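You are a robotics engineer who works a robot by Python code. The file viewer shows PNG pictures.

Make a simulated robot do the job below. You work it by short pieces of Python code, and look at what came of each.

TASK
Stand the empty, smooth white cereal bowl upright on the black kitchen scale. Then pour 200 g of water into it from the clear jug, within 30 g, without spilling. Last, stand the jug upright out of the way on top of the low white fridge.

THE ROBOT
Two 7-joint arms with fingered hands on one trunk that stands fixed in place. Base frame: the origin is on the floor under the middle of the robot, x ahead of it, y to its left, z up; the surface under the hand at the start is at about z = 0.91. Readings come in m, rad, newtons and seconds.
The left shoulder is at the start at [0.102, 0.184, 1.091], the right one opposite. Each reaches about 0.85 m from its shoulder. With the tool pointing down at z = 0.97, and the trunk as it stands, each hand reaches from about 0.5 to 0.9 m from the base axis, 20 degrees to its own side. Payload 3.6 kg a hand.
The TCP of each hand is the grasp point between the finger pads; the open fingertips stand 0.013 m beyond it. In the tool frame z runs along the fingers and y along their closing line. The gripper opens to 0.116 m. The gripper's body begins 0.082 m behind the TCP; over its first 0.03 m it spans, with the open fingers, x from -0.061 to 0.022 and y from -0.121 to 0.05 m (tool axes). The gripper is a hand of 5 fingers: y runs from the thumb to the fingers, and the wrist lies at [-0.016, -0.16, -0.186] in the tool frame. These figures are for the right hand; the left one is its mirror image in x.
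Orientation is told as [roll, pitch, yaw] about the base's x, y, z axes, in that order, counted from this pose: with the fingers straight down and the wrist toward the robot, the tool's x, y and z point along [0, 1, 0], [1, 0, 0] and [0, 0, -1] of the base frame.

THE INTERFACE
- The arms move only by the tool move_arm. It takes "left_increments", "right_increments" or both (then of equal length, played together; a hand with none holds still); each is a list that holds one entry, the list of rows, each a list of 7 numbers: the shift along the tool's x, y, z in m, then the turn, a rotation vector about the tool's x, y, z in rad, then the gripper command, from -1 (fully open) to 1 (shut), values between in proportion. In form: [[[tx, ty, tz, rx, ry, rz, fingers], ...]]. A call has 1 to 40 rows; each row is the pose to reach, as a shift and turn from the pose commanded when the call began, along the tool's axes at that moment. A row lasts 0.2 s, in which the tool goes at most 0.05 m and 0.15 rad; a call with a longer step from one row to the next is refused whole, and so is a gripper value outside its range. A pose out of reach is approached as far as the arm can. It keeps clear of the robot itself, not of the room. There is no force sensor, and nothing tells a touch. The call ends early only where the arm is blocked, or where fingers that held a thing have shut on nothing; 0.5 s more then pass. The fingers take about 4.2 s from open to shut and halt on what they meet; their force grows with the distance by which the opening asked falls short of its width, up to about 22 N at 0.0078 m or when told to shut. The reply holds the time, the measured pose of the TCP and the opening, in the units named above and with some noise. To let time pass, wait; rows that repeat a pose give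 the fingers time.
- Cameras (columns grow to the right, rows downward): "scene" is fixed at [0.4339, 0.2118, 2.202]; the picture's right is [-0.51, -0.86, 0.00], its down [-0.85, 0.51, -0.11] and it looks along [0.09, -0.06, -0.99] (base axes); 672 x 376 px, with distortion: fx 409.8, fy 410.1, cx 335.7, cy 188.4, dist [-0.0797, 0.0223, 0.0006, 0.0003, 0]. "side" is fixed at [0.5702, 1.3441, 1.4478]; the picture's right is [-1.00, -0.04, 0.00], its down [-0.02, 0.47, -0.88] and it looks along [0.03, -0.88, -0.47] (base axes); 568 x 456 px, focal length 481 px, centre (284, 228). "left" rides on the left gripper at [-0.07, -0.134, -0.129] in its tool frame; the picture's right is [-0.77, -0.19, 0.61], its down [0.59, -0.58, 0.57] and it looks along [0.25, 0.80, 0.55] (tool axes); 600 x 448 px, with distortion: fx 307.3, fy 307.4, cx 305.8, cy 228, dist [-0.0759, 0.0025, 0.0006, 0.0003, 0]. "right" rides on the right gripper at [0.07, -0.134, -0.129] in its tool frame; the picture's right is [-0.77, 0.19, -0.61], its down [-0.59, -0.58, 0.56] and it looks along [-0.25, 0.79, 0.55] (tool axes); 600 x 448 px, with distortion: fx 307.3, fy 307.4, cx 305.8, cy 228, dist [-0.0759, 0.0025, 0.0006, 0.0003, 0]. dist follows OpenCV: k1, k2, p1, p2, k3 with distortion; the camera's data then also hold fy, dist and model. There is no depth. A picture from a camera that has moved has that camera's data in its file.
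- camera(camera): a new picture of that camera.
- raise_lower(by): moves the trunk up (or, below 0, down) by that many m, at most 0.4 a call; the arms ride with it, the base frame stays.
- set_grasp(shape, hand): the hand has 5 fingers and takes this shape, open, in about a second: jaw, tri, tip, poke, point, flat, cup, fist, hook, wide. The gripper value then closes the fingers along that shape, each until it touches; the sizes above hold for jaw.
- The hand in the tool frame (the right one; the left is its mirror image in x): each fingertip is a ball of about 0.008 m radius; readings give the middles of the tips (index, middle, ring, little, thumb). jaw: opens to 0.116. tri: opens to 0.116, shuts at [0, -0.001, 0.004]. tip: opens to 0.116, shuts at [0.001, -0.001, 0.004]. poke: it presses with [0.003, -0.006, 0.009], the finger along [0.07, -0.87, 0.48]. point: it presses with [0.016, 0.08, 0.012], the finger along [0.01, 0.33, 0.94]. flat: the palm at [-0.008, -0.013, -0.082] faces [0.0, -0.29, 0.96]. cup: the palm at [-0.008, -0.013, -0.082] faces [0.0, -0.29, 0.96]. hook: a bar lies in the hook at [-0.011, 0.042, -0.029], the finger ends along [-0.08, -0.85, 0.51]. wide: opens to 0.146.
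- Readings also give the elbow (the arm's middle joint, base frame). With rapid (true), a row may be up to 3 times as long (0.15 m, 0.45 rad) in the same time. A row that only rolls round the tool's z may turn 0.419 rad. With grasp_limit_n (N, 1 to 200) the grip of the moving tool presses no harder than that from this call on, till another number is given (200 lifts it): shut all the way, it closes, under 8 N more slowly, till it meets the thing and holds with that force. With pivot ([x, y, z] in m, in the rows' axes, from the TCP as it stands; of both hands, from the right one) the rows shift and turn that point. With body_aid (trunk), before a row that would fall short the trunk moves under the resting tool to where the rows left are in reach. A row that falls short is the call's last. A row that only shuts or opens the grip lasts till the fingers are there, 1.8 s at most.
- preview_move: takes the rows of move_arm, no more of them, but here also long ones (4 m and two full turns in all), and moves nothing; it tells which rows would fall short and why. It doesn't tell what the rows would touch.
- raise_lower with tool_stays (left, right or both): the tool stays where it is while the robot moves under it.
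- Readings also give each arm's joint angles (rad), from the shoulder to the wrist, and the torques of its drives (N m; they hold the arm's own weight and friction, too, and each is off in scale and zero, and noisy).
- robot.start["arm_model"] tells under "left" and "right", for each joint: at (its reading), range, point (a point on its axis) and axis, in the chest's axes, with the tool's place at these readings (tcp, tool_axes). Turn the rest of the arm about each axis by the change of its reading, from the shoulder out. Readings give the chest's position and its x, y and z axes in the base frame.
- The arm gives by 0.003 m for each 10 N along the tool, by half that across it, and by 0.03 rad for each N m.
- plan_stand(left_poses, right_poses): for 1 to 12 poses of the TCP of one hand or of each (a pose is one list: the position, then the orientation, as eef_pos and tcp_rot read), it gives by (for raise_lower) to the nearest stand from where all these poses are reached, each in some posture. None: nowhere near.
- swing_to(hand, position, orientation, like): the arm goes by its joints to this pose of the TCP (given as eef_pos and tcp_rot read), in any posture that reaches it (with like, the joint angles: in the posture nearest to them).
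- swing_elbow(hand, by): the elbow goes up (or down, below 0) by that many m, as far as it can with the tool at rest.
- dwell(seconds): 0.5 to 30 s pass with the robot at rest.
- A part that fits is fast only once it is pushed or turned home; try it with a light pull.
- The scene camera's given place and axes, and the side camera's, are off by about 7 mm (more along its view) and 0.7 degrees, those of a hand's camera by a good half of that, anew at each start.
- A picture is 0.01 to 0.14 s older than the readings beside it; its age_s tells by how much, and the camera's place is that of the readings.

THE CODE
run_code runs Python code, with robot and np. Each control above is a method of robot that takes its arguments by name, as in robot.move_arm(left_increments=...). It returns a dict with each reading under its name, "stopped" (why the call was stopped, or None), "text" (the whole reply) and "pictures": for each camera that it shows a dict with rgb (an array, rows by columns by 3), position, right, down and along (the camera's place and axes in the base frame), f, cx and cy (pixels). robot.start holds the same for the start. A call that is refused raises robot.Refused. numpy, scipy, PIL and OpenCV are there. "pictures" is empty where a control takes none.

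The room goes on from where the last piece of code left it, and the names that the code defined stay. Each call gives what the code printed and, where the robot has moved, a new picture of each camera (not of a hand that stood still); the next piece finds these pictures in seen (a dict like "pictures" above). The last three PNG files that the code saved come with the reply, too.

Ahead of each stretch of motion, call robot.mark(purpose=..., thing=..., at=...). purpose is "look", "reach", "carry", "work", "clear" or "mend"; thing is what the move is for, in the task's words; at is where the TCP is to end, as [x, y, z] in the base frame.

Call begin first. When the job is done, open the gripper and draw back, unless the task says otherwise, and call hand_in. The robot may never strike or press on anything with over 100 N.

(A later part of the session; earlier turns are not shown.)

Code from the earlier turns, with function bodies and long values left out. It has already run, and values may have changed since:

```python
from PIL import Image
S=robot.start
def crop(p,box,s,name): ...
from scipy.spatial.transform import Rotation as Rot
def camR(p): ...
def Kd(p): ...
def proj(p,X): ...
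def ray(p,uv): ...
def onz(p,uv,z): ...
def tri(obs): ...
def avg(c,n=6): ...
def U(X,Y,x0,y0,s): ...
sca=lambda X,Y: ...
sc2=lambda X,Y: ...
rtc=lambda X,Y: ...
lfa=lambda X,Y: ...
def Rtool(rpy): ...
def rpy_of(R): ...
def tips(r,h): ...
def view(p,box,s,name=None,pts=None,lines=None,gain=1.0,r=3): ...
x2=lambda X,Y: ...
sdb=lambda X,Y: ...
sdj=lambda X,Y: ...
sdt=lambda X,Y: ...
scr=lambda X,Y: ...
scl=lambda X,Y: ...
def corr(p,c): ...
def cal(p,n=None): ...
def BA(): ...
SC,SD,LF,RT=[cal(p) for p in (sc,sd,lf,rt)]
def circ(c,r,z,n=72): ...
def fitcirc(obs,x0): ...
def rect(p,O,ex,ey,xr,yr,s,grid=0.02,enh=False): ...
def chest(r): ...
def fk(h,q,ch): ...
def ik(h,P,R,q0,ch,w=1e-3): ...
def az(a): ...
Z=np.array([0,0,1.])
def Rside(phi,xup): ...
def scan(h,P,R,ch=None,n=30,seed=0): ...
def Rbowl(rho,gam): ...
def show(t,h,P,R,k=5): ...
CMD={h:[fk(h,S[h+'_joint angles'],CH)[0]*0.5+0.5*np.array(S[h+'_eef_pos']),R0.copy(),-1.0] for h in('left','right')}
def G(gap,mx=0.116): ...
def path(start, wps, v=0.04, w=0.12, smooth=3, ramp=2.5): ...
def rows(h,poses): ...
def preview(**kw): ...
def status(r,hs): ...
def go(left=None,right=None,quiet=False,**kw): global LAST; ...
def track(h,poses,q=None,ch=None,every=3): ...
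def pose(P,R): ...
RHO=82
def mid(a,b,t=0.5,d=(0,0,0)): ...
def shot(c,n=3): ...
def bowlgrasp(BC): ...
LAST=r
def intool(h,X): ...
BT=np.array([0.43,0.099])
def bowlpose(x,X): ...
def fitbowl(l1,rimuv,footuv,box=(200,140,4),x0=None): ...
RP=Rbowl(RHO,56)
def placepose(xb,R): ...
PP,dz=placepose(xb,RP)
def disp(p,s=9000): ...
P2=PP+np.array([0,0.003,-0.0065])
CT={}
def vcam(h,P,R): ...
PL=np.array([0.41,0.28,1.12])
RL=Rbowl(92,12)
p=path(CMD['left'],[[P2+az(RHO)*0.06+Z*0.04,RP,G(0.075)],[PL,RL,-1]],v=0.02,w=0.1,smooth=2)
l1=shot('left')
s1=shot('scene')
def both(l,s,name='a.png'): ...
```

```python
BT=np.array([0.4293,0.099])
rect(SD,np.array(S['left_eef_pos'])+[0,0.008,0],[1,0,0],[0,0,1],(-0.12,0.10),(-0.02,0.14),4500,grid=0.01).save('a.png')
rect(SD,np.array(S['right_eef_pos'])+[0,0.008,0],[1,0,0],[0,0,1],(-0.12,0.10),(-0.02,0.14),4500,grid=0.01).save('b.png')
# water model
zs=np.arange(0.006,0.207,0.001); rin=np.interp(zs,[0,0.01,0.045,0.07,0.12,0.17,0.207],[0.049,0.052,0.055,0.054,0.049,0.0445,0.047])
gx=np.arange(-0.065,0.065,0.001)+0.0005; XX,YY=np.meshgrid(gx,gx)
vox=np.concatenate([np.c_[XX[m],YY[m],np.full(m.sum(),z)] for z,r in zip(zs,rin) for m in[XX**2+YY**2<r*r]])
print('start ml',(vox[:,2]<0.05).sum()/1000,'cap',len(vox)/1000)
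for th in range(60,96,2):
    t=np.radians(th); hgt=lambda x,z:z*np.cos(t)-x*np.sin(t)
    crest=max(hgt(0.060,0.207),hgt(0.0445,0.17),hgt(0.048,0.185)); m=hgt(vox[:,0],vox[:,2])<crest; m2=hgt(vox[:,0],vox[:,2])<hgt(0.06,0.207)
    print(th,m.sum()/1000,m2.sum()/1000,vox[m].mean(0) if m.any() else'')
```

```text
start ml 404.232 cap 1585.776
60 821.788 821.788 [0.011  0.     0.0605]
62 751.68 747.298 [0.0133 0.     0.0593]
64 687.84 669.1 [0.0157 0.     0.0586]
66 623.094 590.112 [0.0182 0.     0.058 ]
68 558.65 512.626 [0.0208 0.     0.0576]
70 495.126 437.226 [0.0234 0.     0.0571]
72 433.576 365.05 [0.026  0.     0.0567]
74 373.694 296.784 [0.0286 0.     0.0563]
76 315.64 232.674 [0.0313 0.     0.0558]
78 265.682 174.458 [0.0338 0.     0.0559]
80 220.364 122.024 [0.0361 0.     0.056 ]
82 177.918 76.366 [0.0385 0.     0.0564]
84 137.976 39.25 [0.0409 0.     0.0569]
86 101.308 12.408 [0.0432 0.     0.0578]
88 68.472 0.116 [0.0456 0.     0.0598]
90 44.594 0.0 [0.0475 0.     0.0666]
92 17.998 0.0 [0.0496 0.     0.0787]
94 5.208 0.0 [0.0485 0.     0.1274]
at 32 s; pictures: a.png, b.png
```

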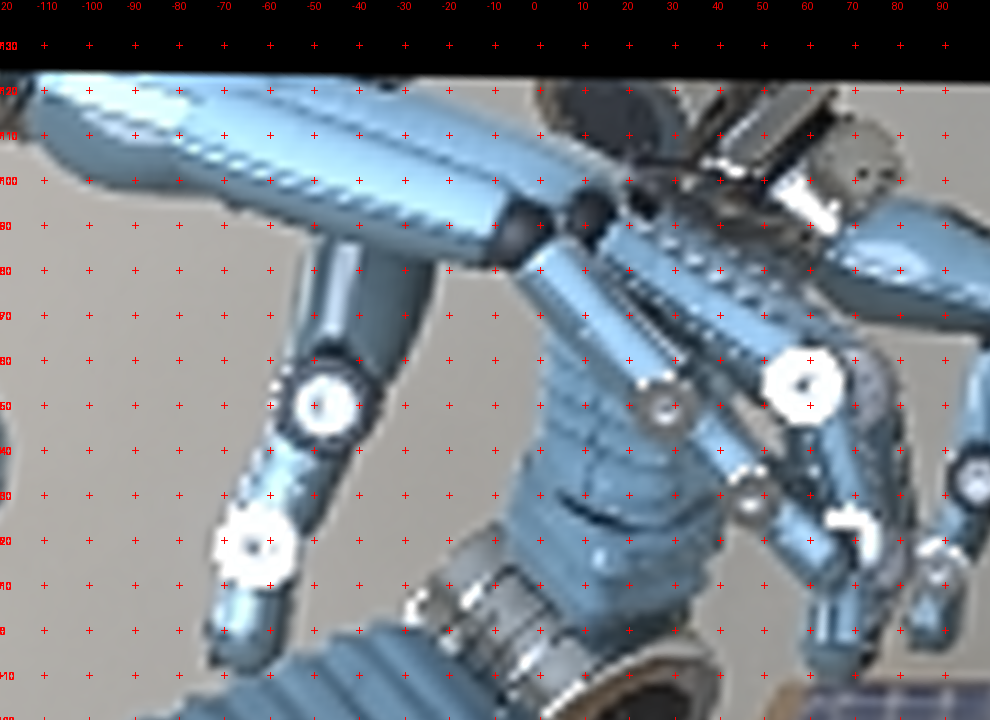

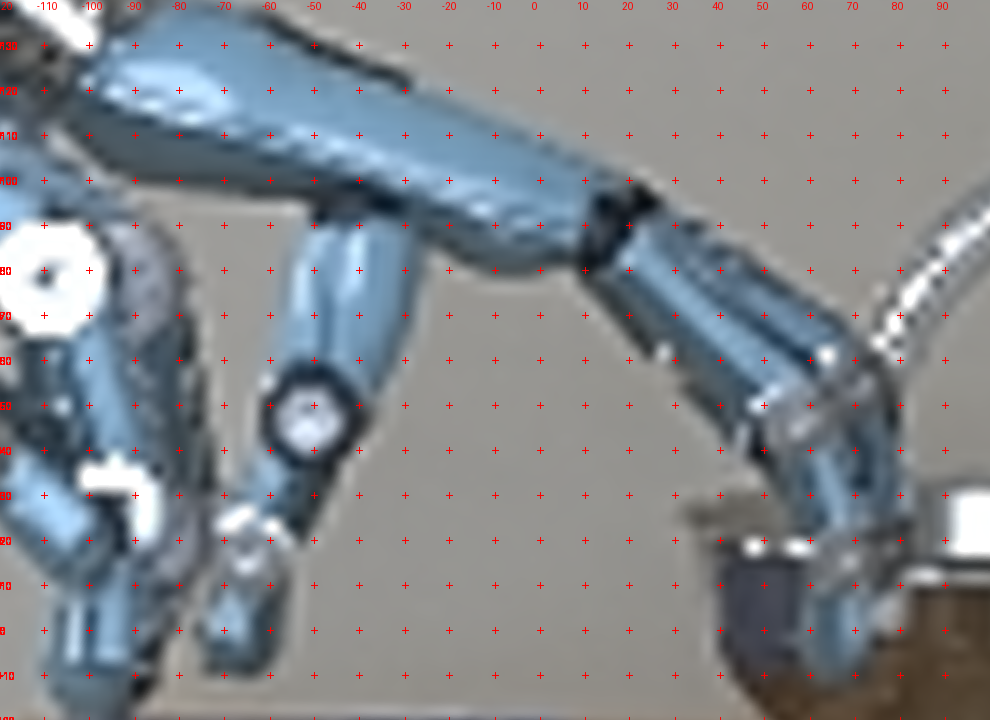

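```python
ZC=0.911; JC=np.array([0.821,-0.129,ZC]); SAZ=103; CH=chest(LAST)
PHI=-6; RJ=Rside(PHI,-1); PJ=JC+az(PHI)*0.003+Z*0.103
def Rjug(alpha,th=0):   # jug axes: x toward the spout, z up the jug
    return Rot.from_euler('ZY',[alpha,th],degrees=True).as_matrix()
GR=Rjug(SAZ).T@RJ; GP=Rjug(SAZ).T@(PJ-JC); SP=np.array([0.061,0,0.208])
def jugpose(base,alpha,th=0,g=1): R=Rjug(alpha,th); return [np.array(base)+R@GP,R@GR,g]
def spoutpose(sp,alpha,th,g=1): return jugpose(np.array(sp)-Rjug(alpha,th)@SP,alpha,th,g)
pre=[PJ-az(PHI)*0.10+Z*0.02,RJ,-0.85]
p=path(CMD['right'],[pre]); q=track('right',p); print(preview(right=p)['text'])
show('pre','right',pre[0],pre[1],12)
q=track('right',path(pre,[[PJ,RJ,1]]),q)
for al in(130,150,170):
    print('alpha',al)
    sp=np.r_[BT,1.037]-az(al)*0.032
    W=[[PJ+[-0.02,0,0.04],RJ,1],spoutpose(sp-az(al)*0.10+Z*0.13,al,0),spoutpose(sp-az(al)*0.02+Z*0.10,al,40),spoutpose(sp,al,70),spoutpose(sp,al,84)]
    track('right',path([PJ,RJ,1],W),q,every=4)
```

```text
0 [ 1.4   1.16 -0.31  1.93  1.14 -1.85  0.78] el [ 0.3  -0.41  1.18] wr [ 0.39 -0.22  1.39] tcp [ 0.55 -0.21  1.2 ] 0.0
3 [ 1.29  1.16 -0.36  2.06  0.97 -1.65  0.61] el [ 0.29 -0.42  1.16] wr [ 0.39 -0.21  1.34] tcp [ 0.58 -0.19  1.18] 0.0
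6 [ 1.14  1.17 -0.42  2.14  0.76 -1.38  0.42] el [ 0.28 -0.43  1.13] wr [ 0.39 -0.2   1.27] tcp [ 0.61 -0.18  1.15] 0.0
9 [ 1.01  1.17 -0.51  2.14  0.55 -1.06  0.22] el [ 0.27 -0.43  1.1 ] wr [ 0.41 -0.21  1.21] tcp [ 0.64 -0.16  1.12] 0.0
12 [ 0.93  1.16 -0.62  2.05  0.35 -0.69  0.03] el [ 0.26 -0.44  1.08] wr [ 0.44 -0.22  1.15] tcp [ 0.67 -0.15  1.09] 0.0
15 [ 0.92  1.13 -0.74  1.86  0.2  -0.31 -0.15] el [ 0.26 -0.43  1.07] wr [ 0.47 -0.24  1.09] tcp [ 0.7  -0.13  1.06] 0.0
18 [ 0.97  1.07 -0.85  1.63  0.07  0.03 -0.29] el [ 0.28 -0.42  1.06] wr [ 0.52 -0.26  1.05] tcp [ 0.72 -0.12  1.04] 0.0
19 [ 0.98  1.06 -0.86  1.59  0.05  0.07 -0.31] el [ 0.28 -0.41  1.06] wr [ 0.52 -0.26  1.05] tcp [ 0.72 -0.12  1.03] 0.0
every row is in reach
right fingertips at the last pose, as now bent (base frame): [[0.737, -0.054, 1.025], [0.737, -0.054, 1.044], [0.732, -0.053, 1.062], [0.712, -0.051, 1.078], [0.722, -0.186, 1.034]]
pre [ 0.7245 -0.1189  1.034 ] wrist [ 0.5228 -0.2585  1.05  ]
    [ 0.71  0.6  -0.14  1.58 -1.71  0.58  0.94] [ 0.27 -0.34  0.94] 0.94
    [ 0.71  0.61 -0.16  1.58 -1.7   0.57  0.94] [ 0.27 -0.34  0.94] 0.94
    [ 0.73  0.71 -0.27  1.58 -1.62  0.46  0.96] [ 0.27 -0.36  0.96] 0.93
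    [ 0.92  1.01 -0.75  1.59 -0.82  0.1   0.5 ] [ 0.28 -0.41  1.05] 0.92
    [ 0.93  1.02 -0.77  1.59 -0.74  0.09  0.43] [ 0.28 -0.41  1.05] 0.92
    [ 0.94  1.03 -0.79  1.59 -0.57  0.08  0.27] [ 0.28 -0.41  1.05] 0.92
    [ 0.95  1.04 -0.81  1.59 -0.41  0.08  0.12] [ 0.28 -0.41  1.06] 0.92
    [ 1.01  1.08 -0.91  1.59  0.47  0.08 -0.7 ] [ 0.28 -0.42  1.07] 0.92
    [ 1.49  1.18 -1.66  1.6  -1.55 -0.44  1.64] [ 0.3  -0.41  1.17] 0.91
    [ 0.7   0.47 -0.    1.58 -1.81  0.72  0.9 ] [ 0.27 -0.3   0.92] 0.87
    [ 0.7   0.41  0.06  1.58 -1.85  0.78  0.87] [ 0.27 -0.29  0.92] 0.81
    [ 0.7   0.49 -0.03  1.58  1.35 -0.7  -2.24] [ 0.27 -0.31  0.93] 0.77
0 [ 1.    1.05 -0.88  1.55  0.05  0.09 -0.31] el [ 0.28 -0.41  1.06] wr [ 0.53 -0.26  1.05] tcp [ 0.73 -0.12  1.03] 0.0
3 [ 1.15  0.89 -0.98  1.14  0.04  0.31 -0.3 ] el [ 0.33 -0.36  1.07] wr [ 0.6  -0.27  1.04] tcp [ 0.8  -0.13  1.02] 0.0
5 [ 1.22  0.81 -1.02  0.94  0.05  0.41 -0.3 ] el [ 0.34 -0.34  1.07] wr [ 0.62 -0.27  1.03] tcp [ 0.82 -0.13  1.01] 0.0
alpha 130
0 [ 1.22  0.84 -1.02  1.01  0.04  0.38 -0.28] el [ 0.34 -0.35  1.08] wr [ 0.62 -0.27  1.04] tcp [ 0.82 -0.13  1.03] 0.0
4 [ 1.09  1.13 -0.98  1.56  0.05  0.3  -0.22] el [ 0.28 -0.42  1.1 ] wr [ 0.53 -0.27  1.07] tcp [ 0.7  -0.1   1.06] 0.0
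8 [ 0.95  1.31 -0.9   1.95  0.01  0.34 -0.21] el [ 0.23 -0.46  1.11] wr [ 0.45 -0.26  1.08] tcp [ 0.57 -0.05  1.06] 0.0
12 [ 1.29  1.45 -1.19  2.13 -0.28  0.19 -0.11] el [ 0.23 -0.46  1.18] wr [ 0.42 -0.24  1.14] tcp [ 0.55 -0.03  1.08] 0.0
16 [ 2.03  1.43 -1.98  2.26 -0.47 -0.08 -0.16] el [ 0.24 -0.42  1.28] wr [ 0.39 -0.2   1.16] tcp [ 0.54 -0.02  1.08] 0.0
20 [ 2.46  1.16 -2.45  2.38 -0.3  -0.43 -0.49] el [ 0.26 -0.35  1.36] wr [ 0.35 -0.16  1.17] tcp [ 0.53 -0.01  1.07] 0.0
22 [ 2.53  1.13 -2.46  2.4  -0.14 -0.48 -0.66] el [ 0.25 -0.34  1.38] wr [ 0.34 -0.15  1.18] tcp [ 0.52 -0.01  1.09] 0.0
alpha 150
0 [ 1.22  0.84 -1.02  1.01  0.04  0.37 -0.27] el [ 0.34 -0.35  1.08] wr [ 0.62 -0.27  1.04] tcp [ 0.82 -0.13  1.03] 0.0
4 [ 1.21  1.03 -1.06  1.32  0.01  0.54 -0.16] el [ 0.31 -0.39  1.1 ] wr [ 0.58 -0.27  1.07] tcp [ 0.72 -0.08  1.06] 0.0
8 [ 1.23  1.04 -1.09  1.43 -0.07  0.85 -0.12] el [ 0.31 -0.39  1.11] wr [ 0.56 -0.25  1.08] tcp [ 0.61 -0.01  1.06] 0.0
12 [ 1.34  1.13 -1.13  1.61 -0.28  0.76 -0.21] el [ 0.31 -0.4   1.14] wr [ 0.54 -0.22  1.14] tcp [0.58 0.01 1.08] 0.0
16 [ 1.48  1.22 -1.27  1.82 -0.56  0.54 -0.29] el [ 0.3  -0.41  1.18] wr [ 0.49 -0.2   1.16] tcp [0.57 0.02 1.08] 0.0
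20 [ 1.81  1.27 -1.68  2.03 -0.95  0.21 -0.21] el [ 0.29 -0.4   1.25] wr [ 0.45 -0.17  1.17] tcp [0.56 0.03 1.07] 0.0
22 [ 2.03  1.26 -1.9   2.08 -1.07  0.1  -0.12] el [ 0.28 -0.39  1.29] wr [ 0.43 -0.16  1.18] tcp [0.55 0.03 1.09] 0.0
alpha 170
0 [ 1.22  0.84 -1.02  1.01  0.04  0.37 -0.27] el [ 0.34 -0.35  1.08] wr [ 0.62 -0.27  1.04] tcp [ 0.82 -0.13  1.03] 0.0
4 [ 1.26  0.93 -1.08  1.12 -0.03  0.64 -0.13] el [ 0.33 -0.36  1.1 ] wr [ 0.61 -0.27  1.07] tcp [ 0.75 -0.07  1.06] 0.0
8 [ 1.36  0.79 -1.14  0.91 -0.08  1.14 -0.1 ] el [ 0.36 -0.32  1.1 ] wr [ 0.64 -0.24  1.08] tcp [0.68 0.   1.06] 0.0
12 [ 1.48  0.59 -1.2   0.67 -0.14  1.51 -0.16] el [ 0.39 -0.25  1.12] wr [ 0.66 -0.18  1.09] tcp [0.62 0.07 1.07] 0.0
16 [ 1.51  0.77 -1.18  1.05 -0.32  1.27 -0.38] el [ 0.37 -0.3   1.15] wr [ 0.63 -0.17  1.15] tcp [0.6  0.07 1.09] 0.0
20 [ 1.49  0.91 -1.19  1.38 -0.53  0.98 -0.61] el [ 0.35 -0.34  1.15] wr [ 0.58 -0.16  1.16] tcp [0.59 0.07 1.07] 0.0
24 [ 1.52  1.02 -1.22  1.65 -0.76  0.71 -0.72] el [ 0.34 -0.36  1.17] wr [ 0.53 -0.15  1.18] tcp [0.57 0.08 1.08] 0.0
25 [ 1.53  1.04 -1.23  1.67 -0.79  0.69 -0.72] el [ 0.34 -0.37  1.18] wr [ 0.52 -0.15  1.18] tcp [0.57 0.08 1.09] 0.0
at 32 s; pictures: scene, side
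```

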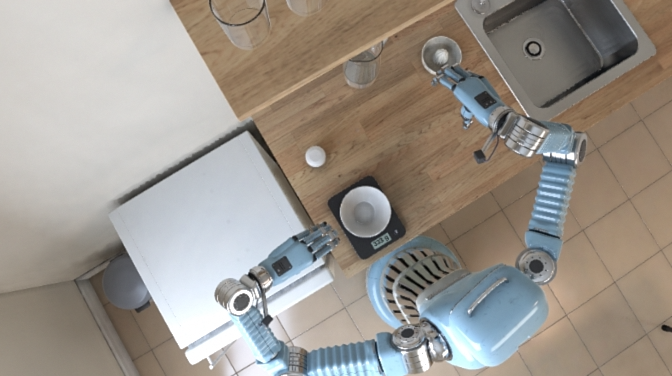

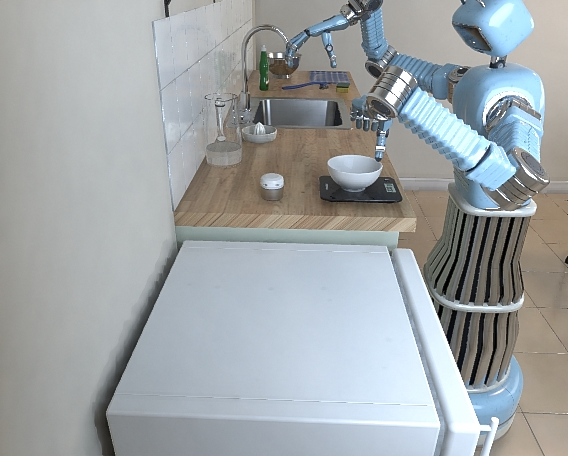

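```python
robot.mark(purpose='reach',thing='clear jug',at=[float(x) for x in PJ])
r=robot.set_grasp(shape='wide',hand='right'); LAST=r; print(r['right_fingertips'],r['right_finger_gap'])
pre=[PJ-az(PHI)*0.085+Z*0.012,RJ,G(0.138,0.146)]
p=path(CMD['right'],[mid(CMD['right'],pre,0.75,(-0.02,0,0)),pre],w=0.13)
go(right=p)
r1=shot('right');s1=shot('scene');d1=shot('side')
jp=[(0.053,0),(0.057,0.02),(0.058,0.05),(0.056,0.08),(0.053,0.11),(0.0495,0.14),(0.047,0.17),(0.049,0.208)]
hd=np.array([(0.05,0,0.177),(0.068,0,0.185),(0.085,0,0.18),(0.097,0,0.16),(0.1,0,0.135),(0.094,0,0.105),(0.083,0,0.077),(0.072,0,0.064),(0.058,0,0.066)])*[-1,1,1]
JM=[circ([0,0],r,h) for r,h in jp]+[hd,np.array([[0.04,0.028,0.208],SP,[0.04,-0.028,0.208]])]
def juglines(base,R): return [X@R.T+base for X in JM]
L=juglines(JC,Rjug(SAZ))
view(r1,(100,60,400,400),3,'a.png',tips(LAST,'right'),L);view(d1,(190,70,360,190),6,'b.png',tips(LAST,'right'),L);
```

```text
[[0.0087, 0.0803, -0.0039], [-0.0098, 0.0806, -0.0045], [-0.0283, 0.0811, -0.0094], [-0.0445, 0.073, -0.0271], [-0.0002, -0.08, -0.0034]] 0.1421
t 37.7 stopped None chest [0.0385, 0.0002, 1.1432]
right pos [0.739, -0.12, 1.0263] err [-0.0004  0.0004  0.0003] rerr [-0.0013 -0.0031 -0.0011] gap 0.1385 
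  q [0.995, 1.012, -0.869, 1.504, -0.014, 0.115, -0.272] elbow [0.2878, -0.4057, 1.0589] 
  tau [16.35, 6.65, 9.07, 2.65, 0.51, 0.36, 0.3] 
  tips [[0.0092, 0.0774, -0.0038], [-0.0106, 0.0768, -0.0014], [-0.028, 0.0786, -0.0064], [-0.0453, 0.075, -0.0293], [0.0001, -0.0796, -0.0025]]
at 38 s; pictures: scene, right, side, a.png, b.png
```

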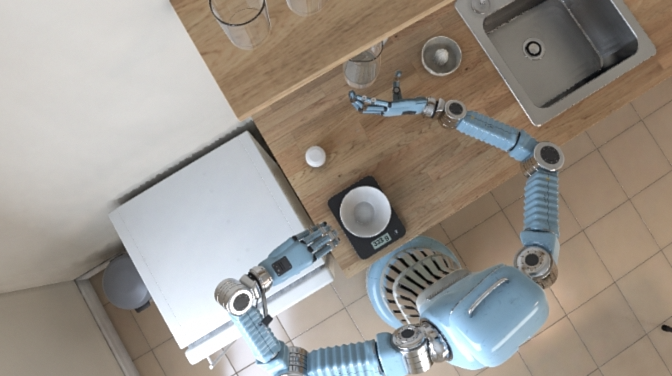

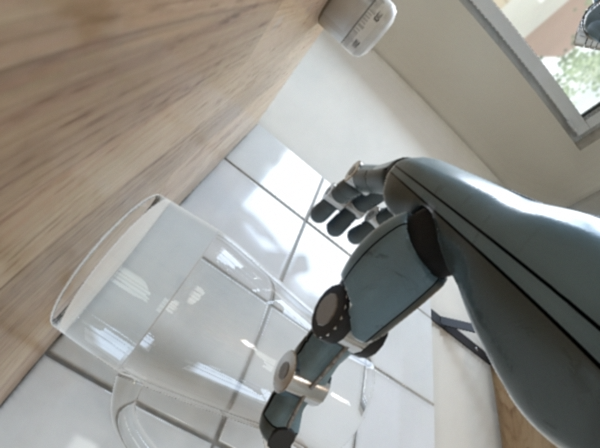

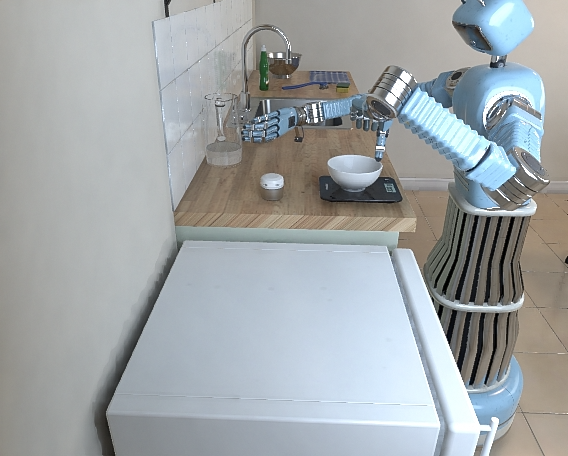

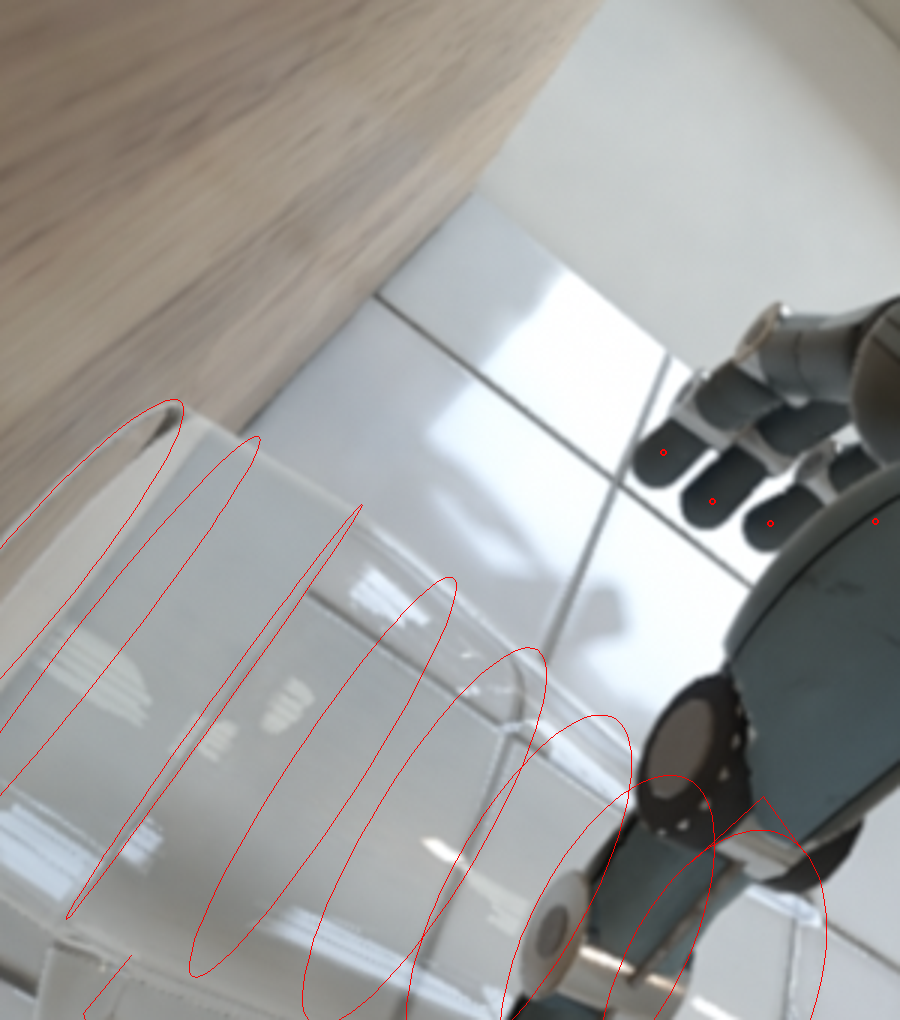

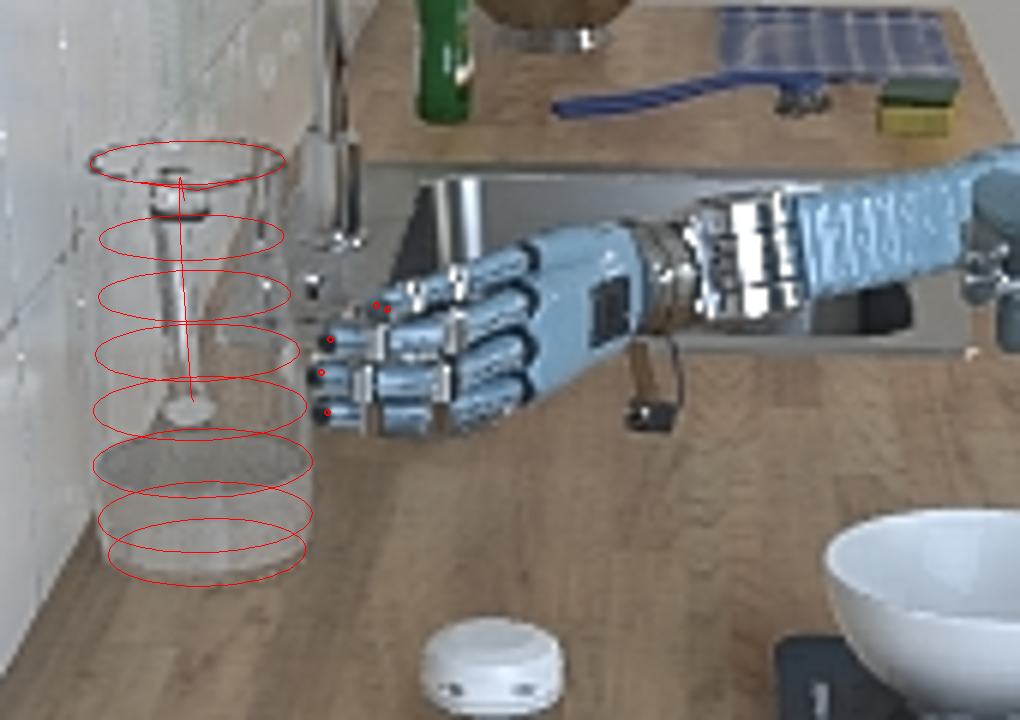

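```python
v=JC-r1['position'];v[2]=0;print(np.linalg.norm(v),r1['position']);v/=np.linalg.norm(v); print(v)
rect(r1,JC,np.cross(v,Z),Z,(-0.09,0.13),(-0.03,0.24),3500,grid=0.01).save('a.png')
view(r1,(30,170,400,448),3,'b.png',tips(LAST,'right'),L)
view(s1,(330,30,440,130),9,'c.png',tips(LAST,'right'),[L[0],L[2],L[7],L[8],L[9]]);
```

```text
0.24786536654937907 [ 0.5986 -0.2384  0.954 ]
[0.8973 0.4414 0.    ]
at 38 s; pictures: a.png, b.png, c.png
```

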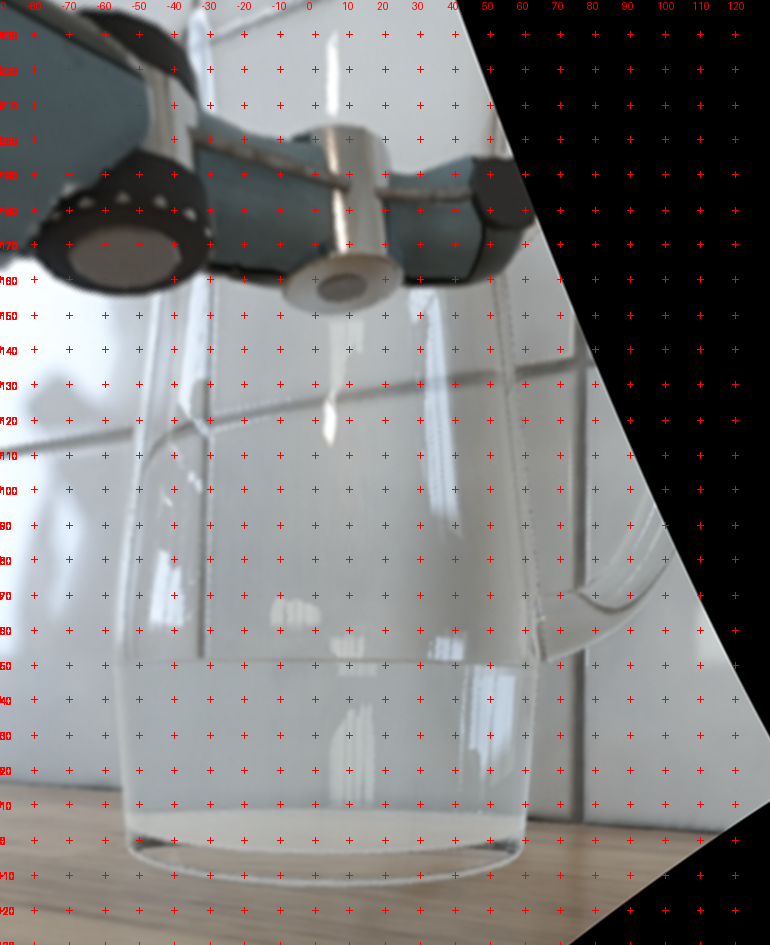

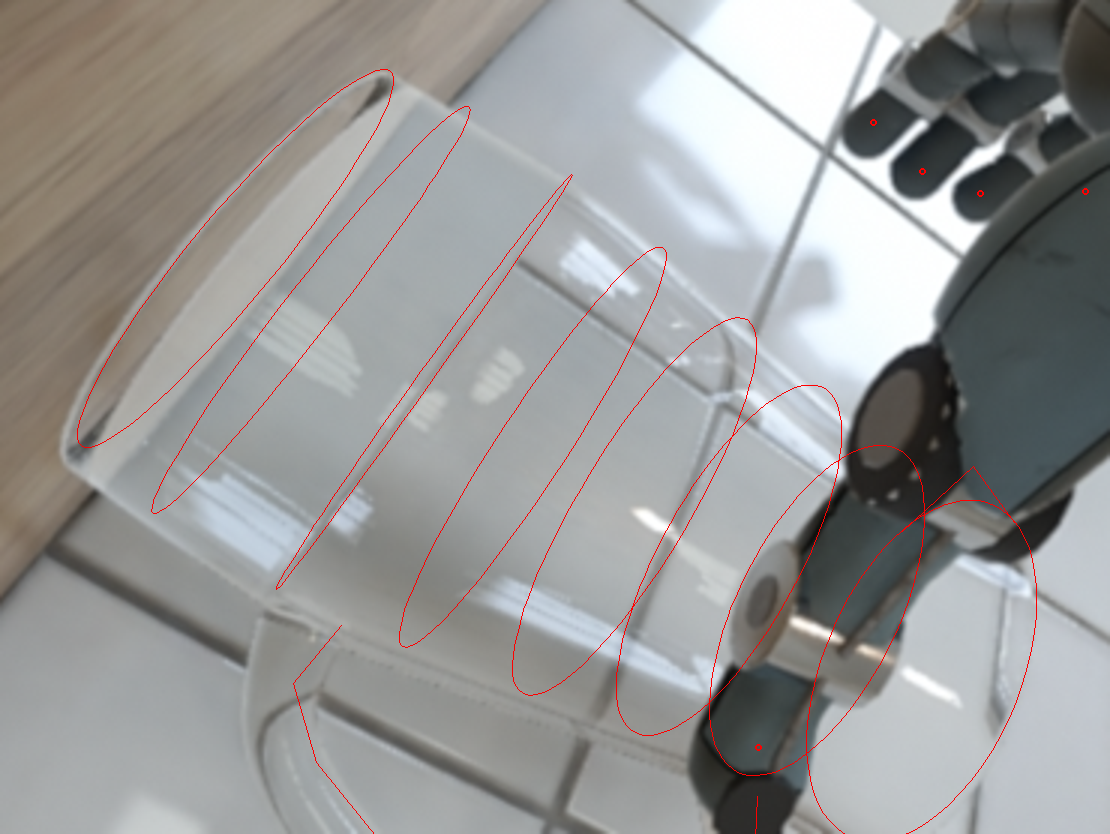

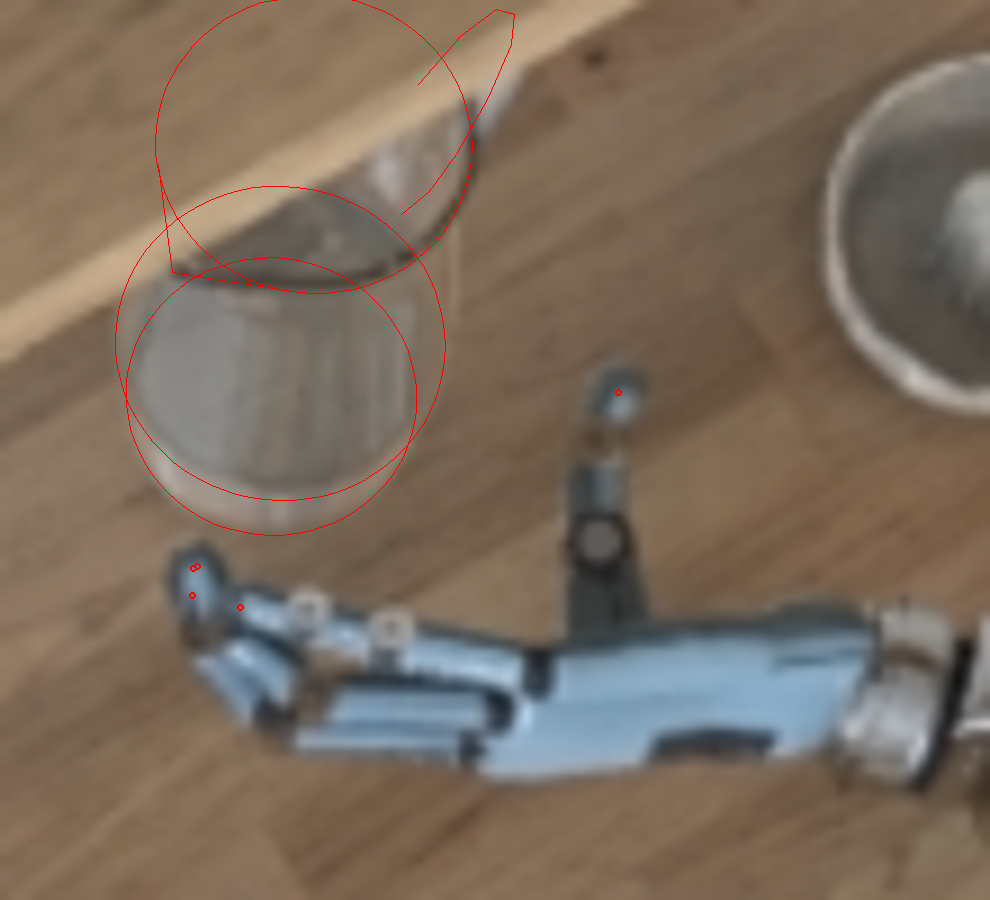

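```python
JC=np.array([0.822,-0.131,ZC]); PJ=JC+az(PHI)*0.005+Z*0.104
jp=[(0.054,0),(0.0565,0.02),(0.058,0.05),(0.0555,0.08),(0.0525,0.11),(0.049,0.14),(0.047,0.17),(0.049,0.208)]
JM=[circ([0,0],r,h) for r,h in jp]+JM[-2:]
robot.mark(purpose='reach',thing='clear jug',at=[float(x) for x in PJ])
go(right=path(CMD['right'],[[PJ,RJ,G(0.126,0.146)]],v=0.015))
r1=shot('right');s1=shot('scene');d1=shot('side');L=juglines(JC,Rjug(SAZ))
view(r1,(0,0,600,448),2,'a.png',tips(LAST,'right'),L)
view(d1,(190,70,320,190),7,'b.png',tips(LAST,'right'),L)
view(s1,(330,30,440,130),9,'c.png',tips(LAST,'right'),[L[0],L[4],L[7]]);
```

```text
t 39.8 stopped None chest [0.0383, 0.0, 1.1432]
right pos [0.8273, -0.1318, 1.0144] err [ 0.0003 -0.0003 -0.0006] rerr [-0.0013 -0.0031 -0.0031] gap 0.1266 
  q [1.204, 0.78, -0.97, 0.901, -0.047, 0.431, -0.246] elbow [0.3442, -0.3301, 1.0671] 
  tau [19.39, 6.1, 6.86, 2.77, 0.93, 0.35, 0.3] 
  tips [[0.0085, 0.0709, 0.0022], [-0.0097, 0.0714, 0.0011], [-0.0268, 0.0716, -0.0036], [-0.0435, 0.0706, -0.0236], [-0.0006, -0.0733, 0.0014]]
at 40 s; pictures: scene, right, side, a.png, b.png, c.png
```

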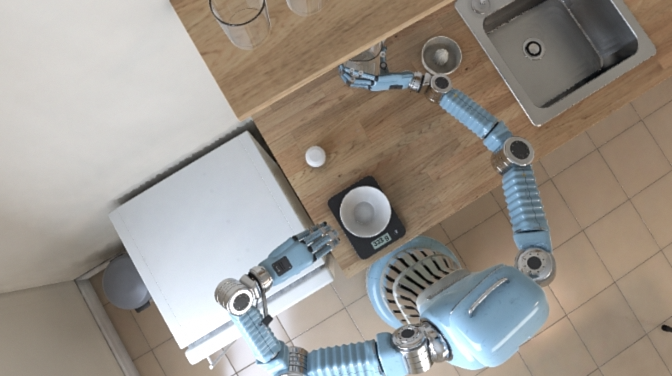

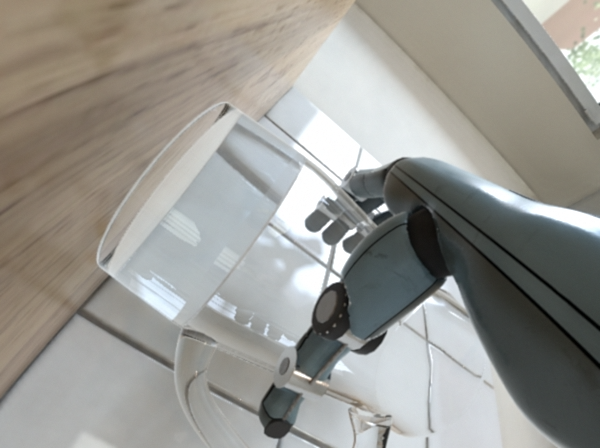

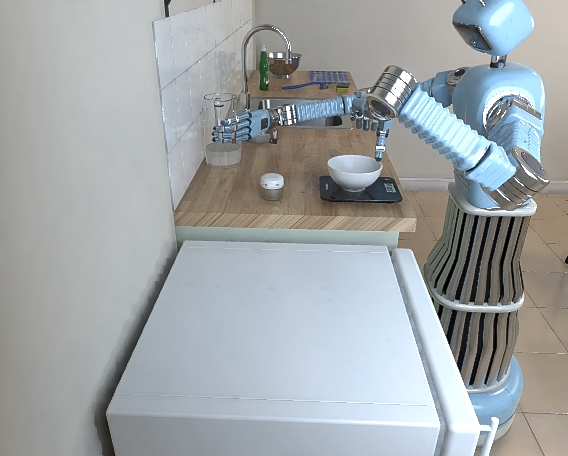

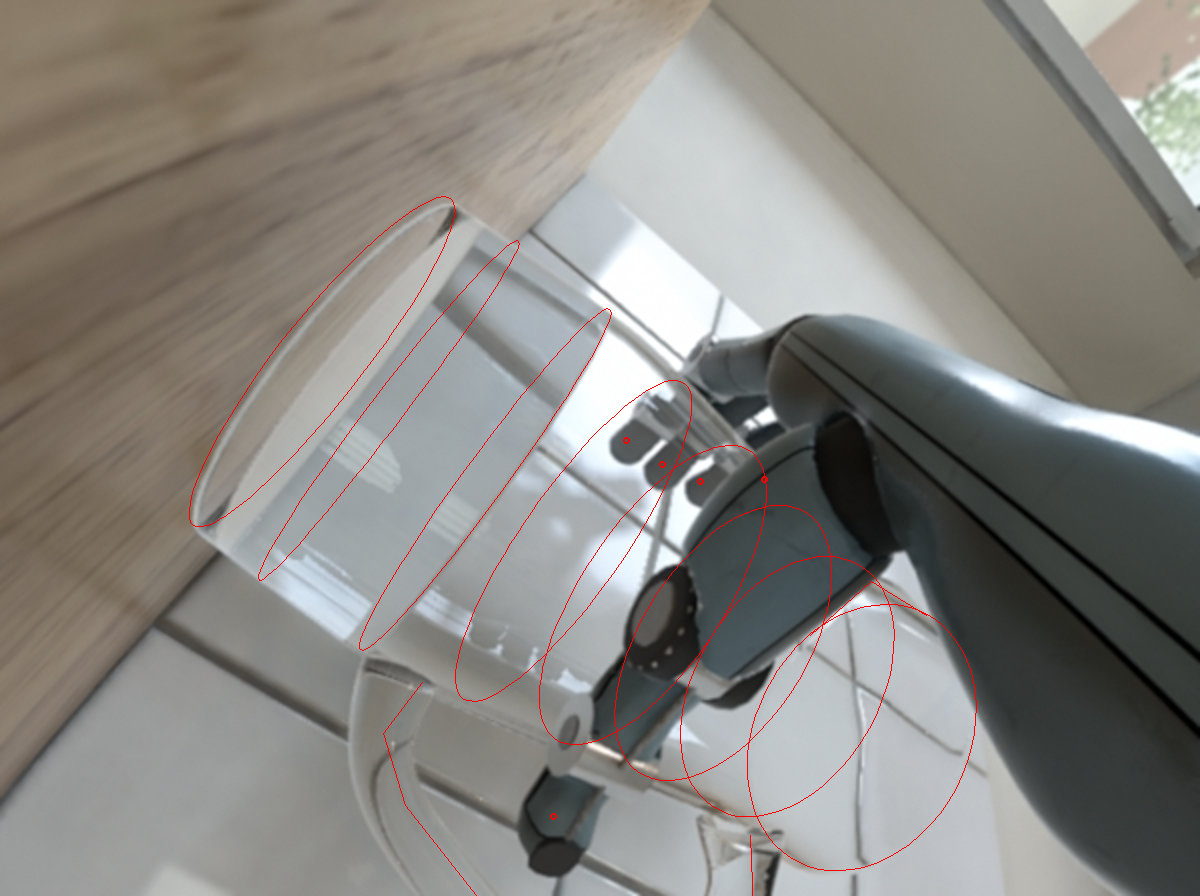

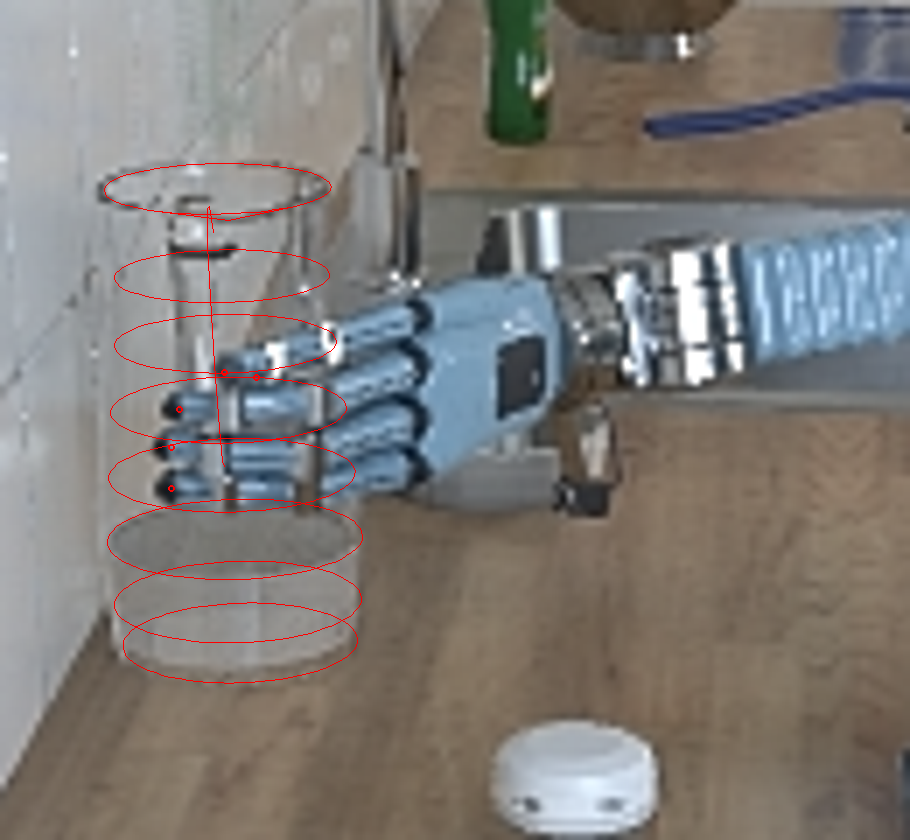

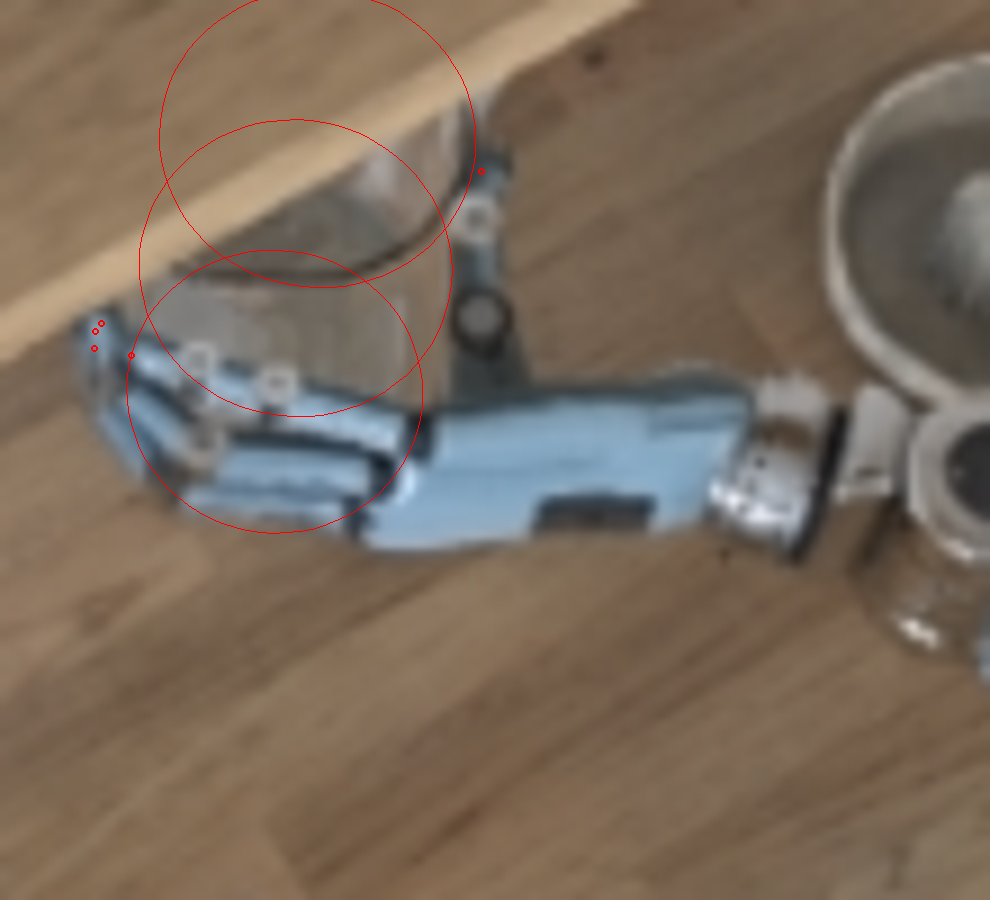

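```python
TAU0=np.array(LAST['right_joint torques'])
go(right=[[PJ,RJ,1.0]])
r1=shot('right');s1=shot('scene');d1=shot('side');L=juglines(JC,Rjug(SAZ))
view(r1,(0,0,600,448),2,'a.png',tips(LAST,'right'),L)
view(d1,(190,70,320,190),7,'b.png',tips(LAST,'right'),L)
view(s1,(330,30,440,130),9,'c.png',tips(LAST,'right'),[L[0],L[4],L[7]]);
```

```text
t 41.3 stopped None chest [0.0388, 0.0005, 1.1432]
right pos [0.8279, -0.129, 1.015] err [ 0.0009  0.0025 -0.    ] rerr [-0.0003 -0.0032  0.0009] gap 0.1125 
  q [1.204, 0.778, -0.967, 0.901, -0.045, 0.433, -0.248] elbow [0.3452, -0.3314, 1.0674] 
  tau [17.18, 8.27, 6.96, 2.06, 0.87, 0.13, 0.19] 
  tips [[0.0069, 0.0598, 0.0047], [-0.0092, 0.0584, 0.0057], [-0.0272, 0.058, 0.0001], [-0.0433, 0.0632, -0.0163], [-0.0011, -0.0643, 0.0048]]
at 41 s; pictures: scene, right, side, a.png, b.png, c.png
```

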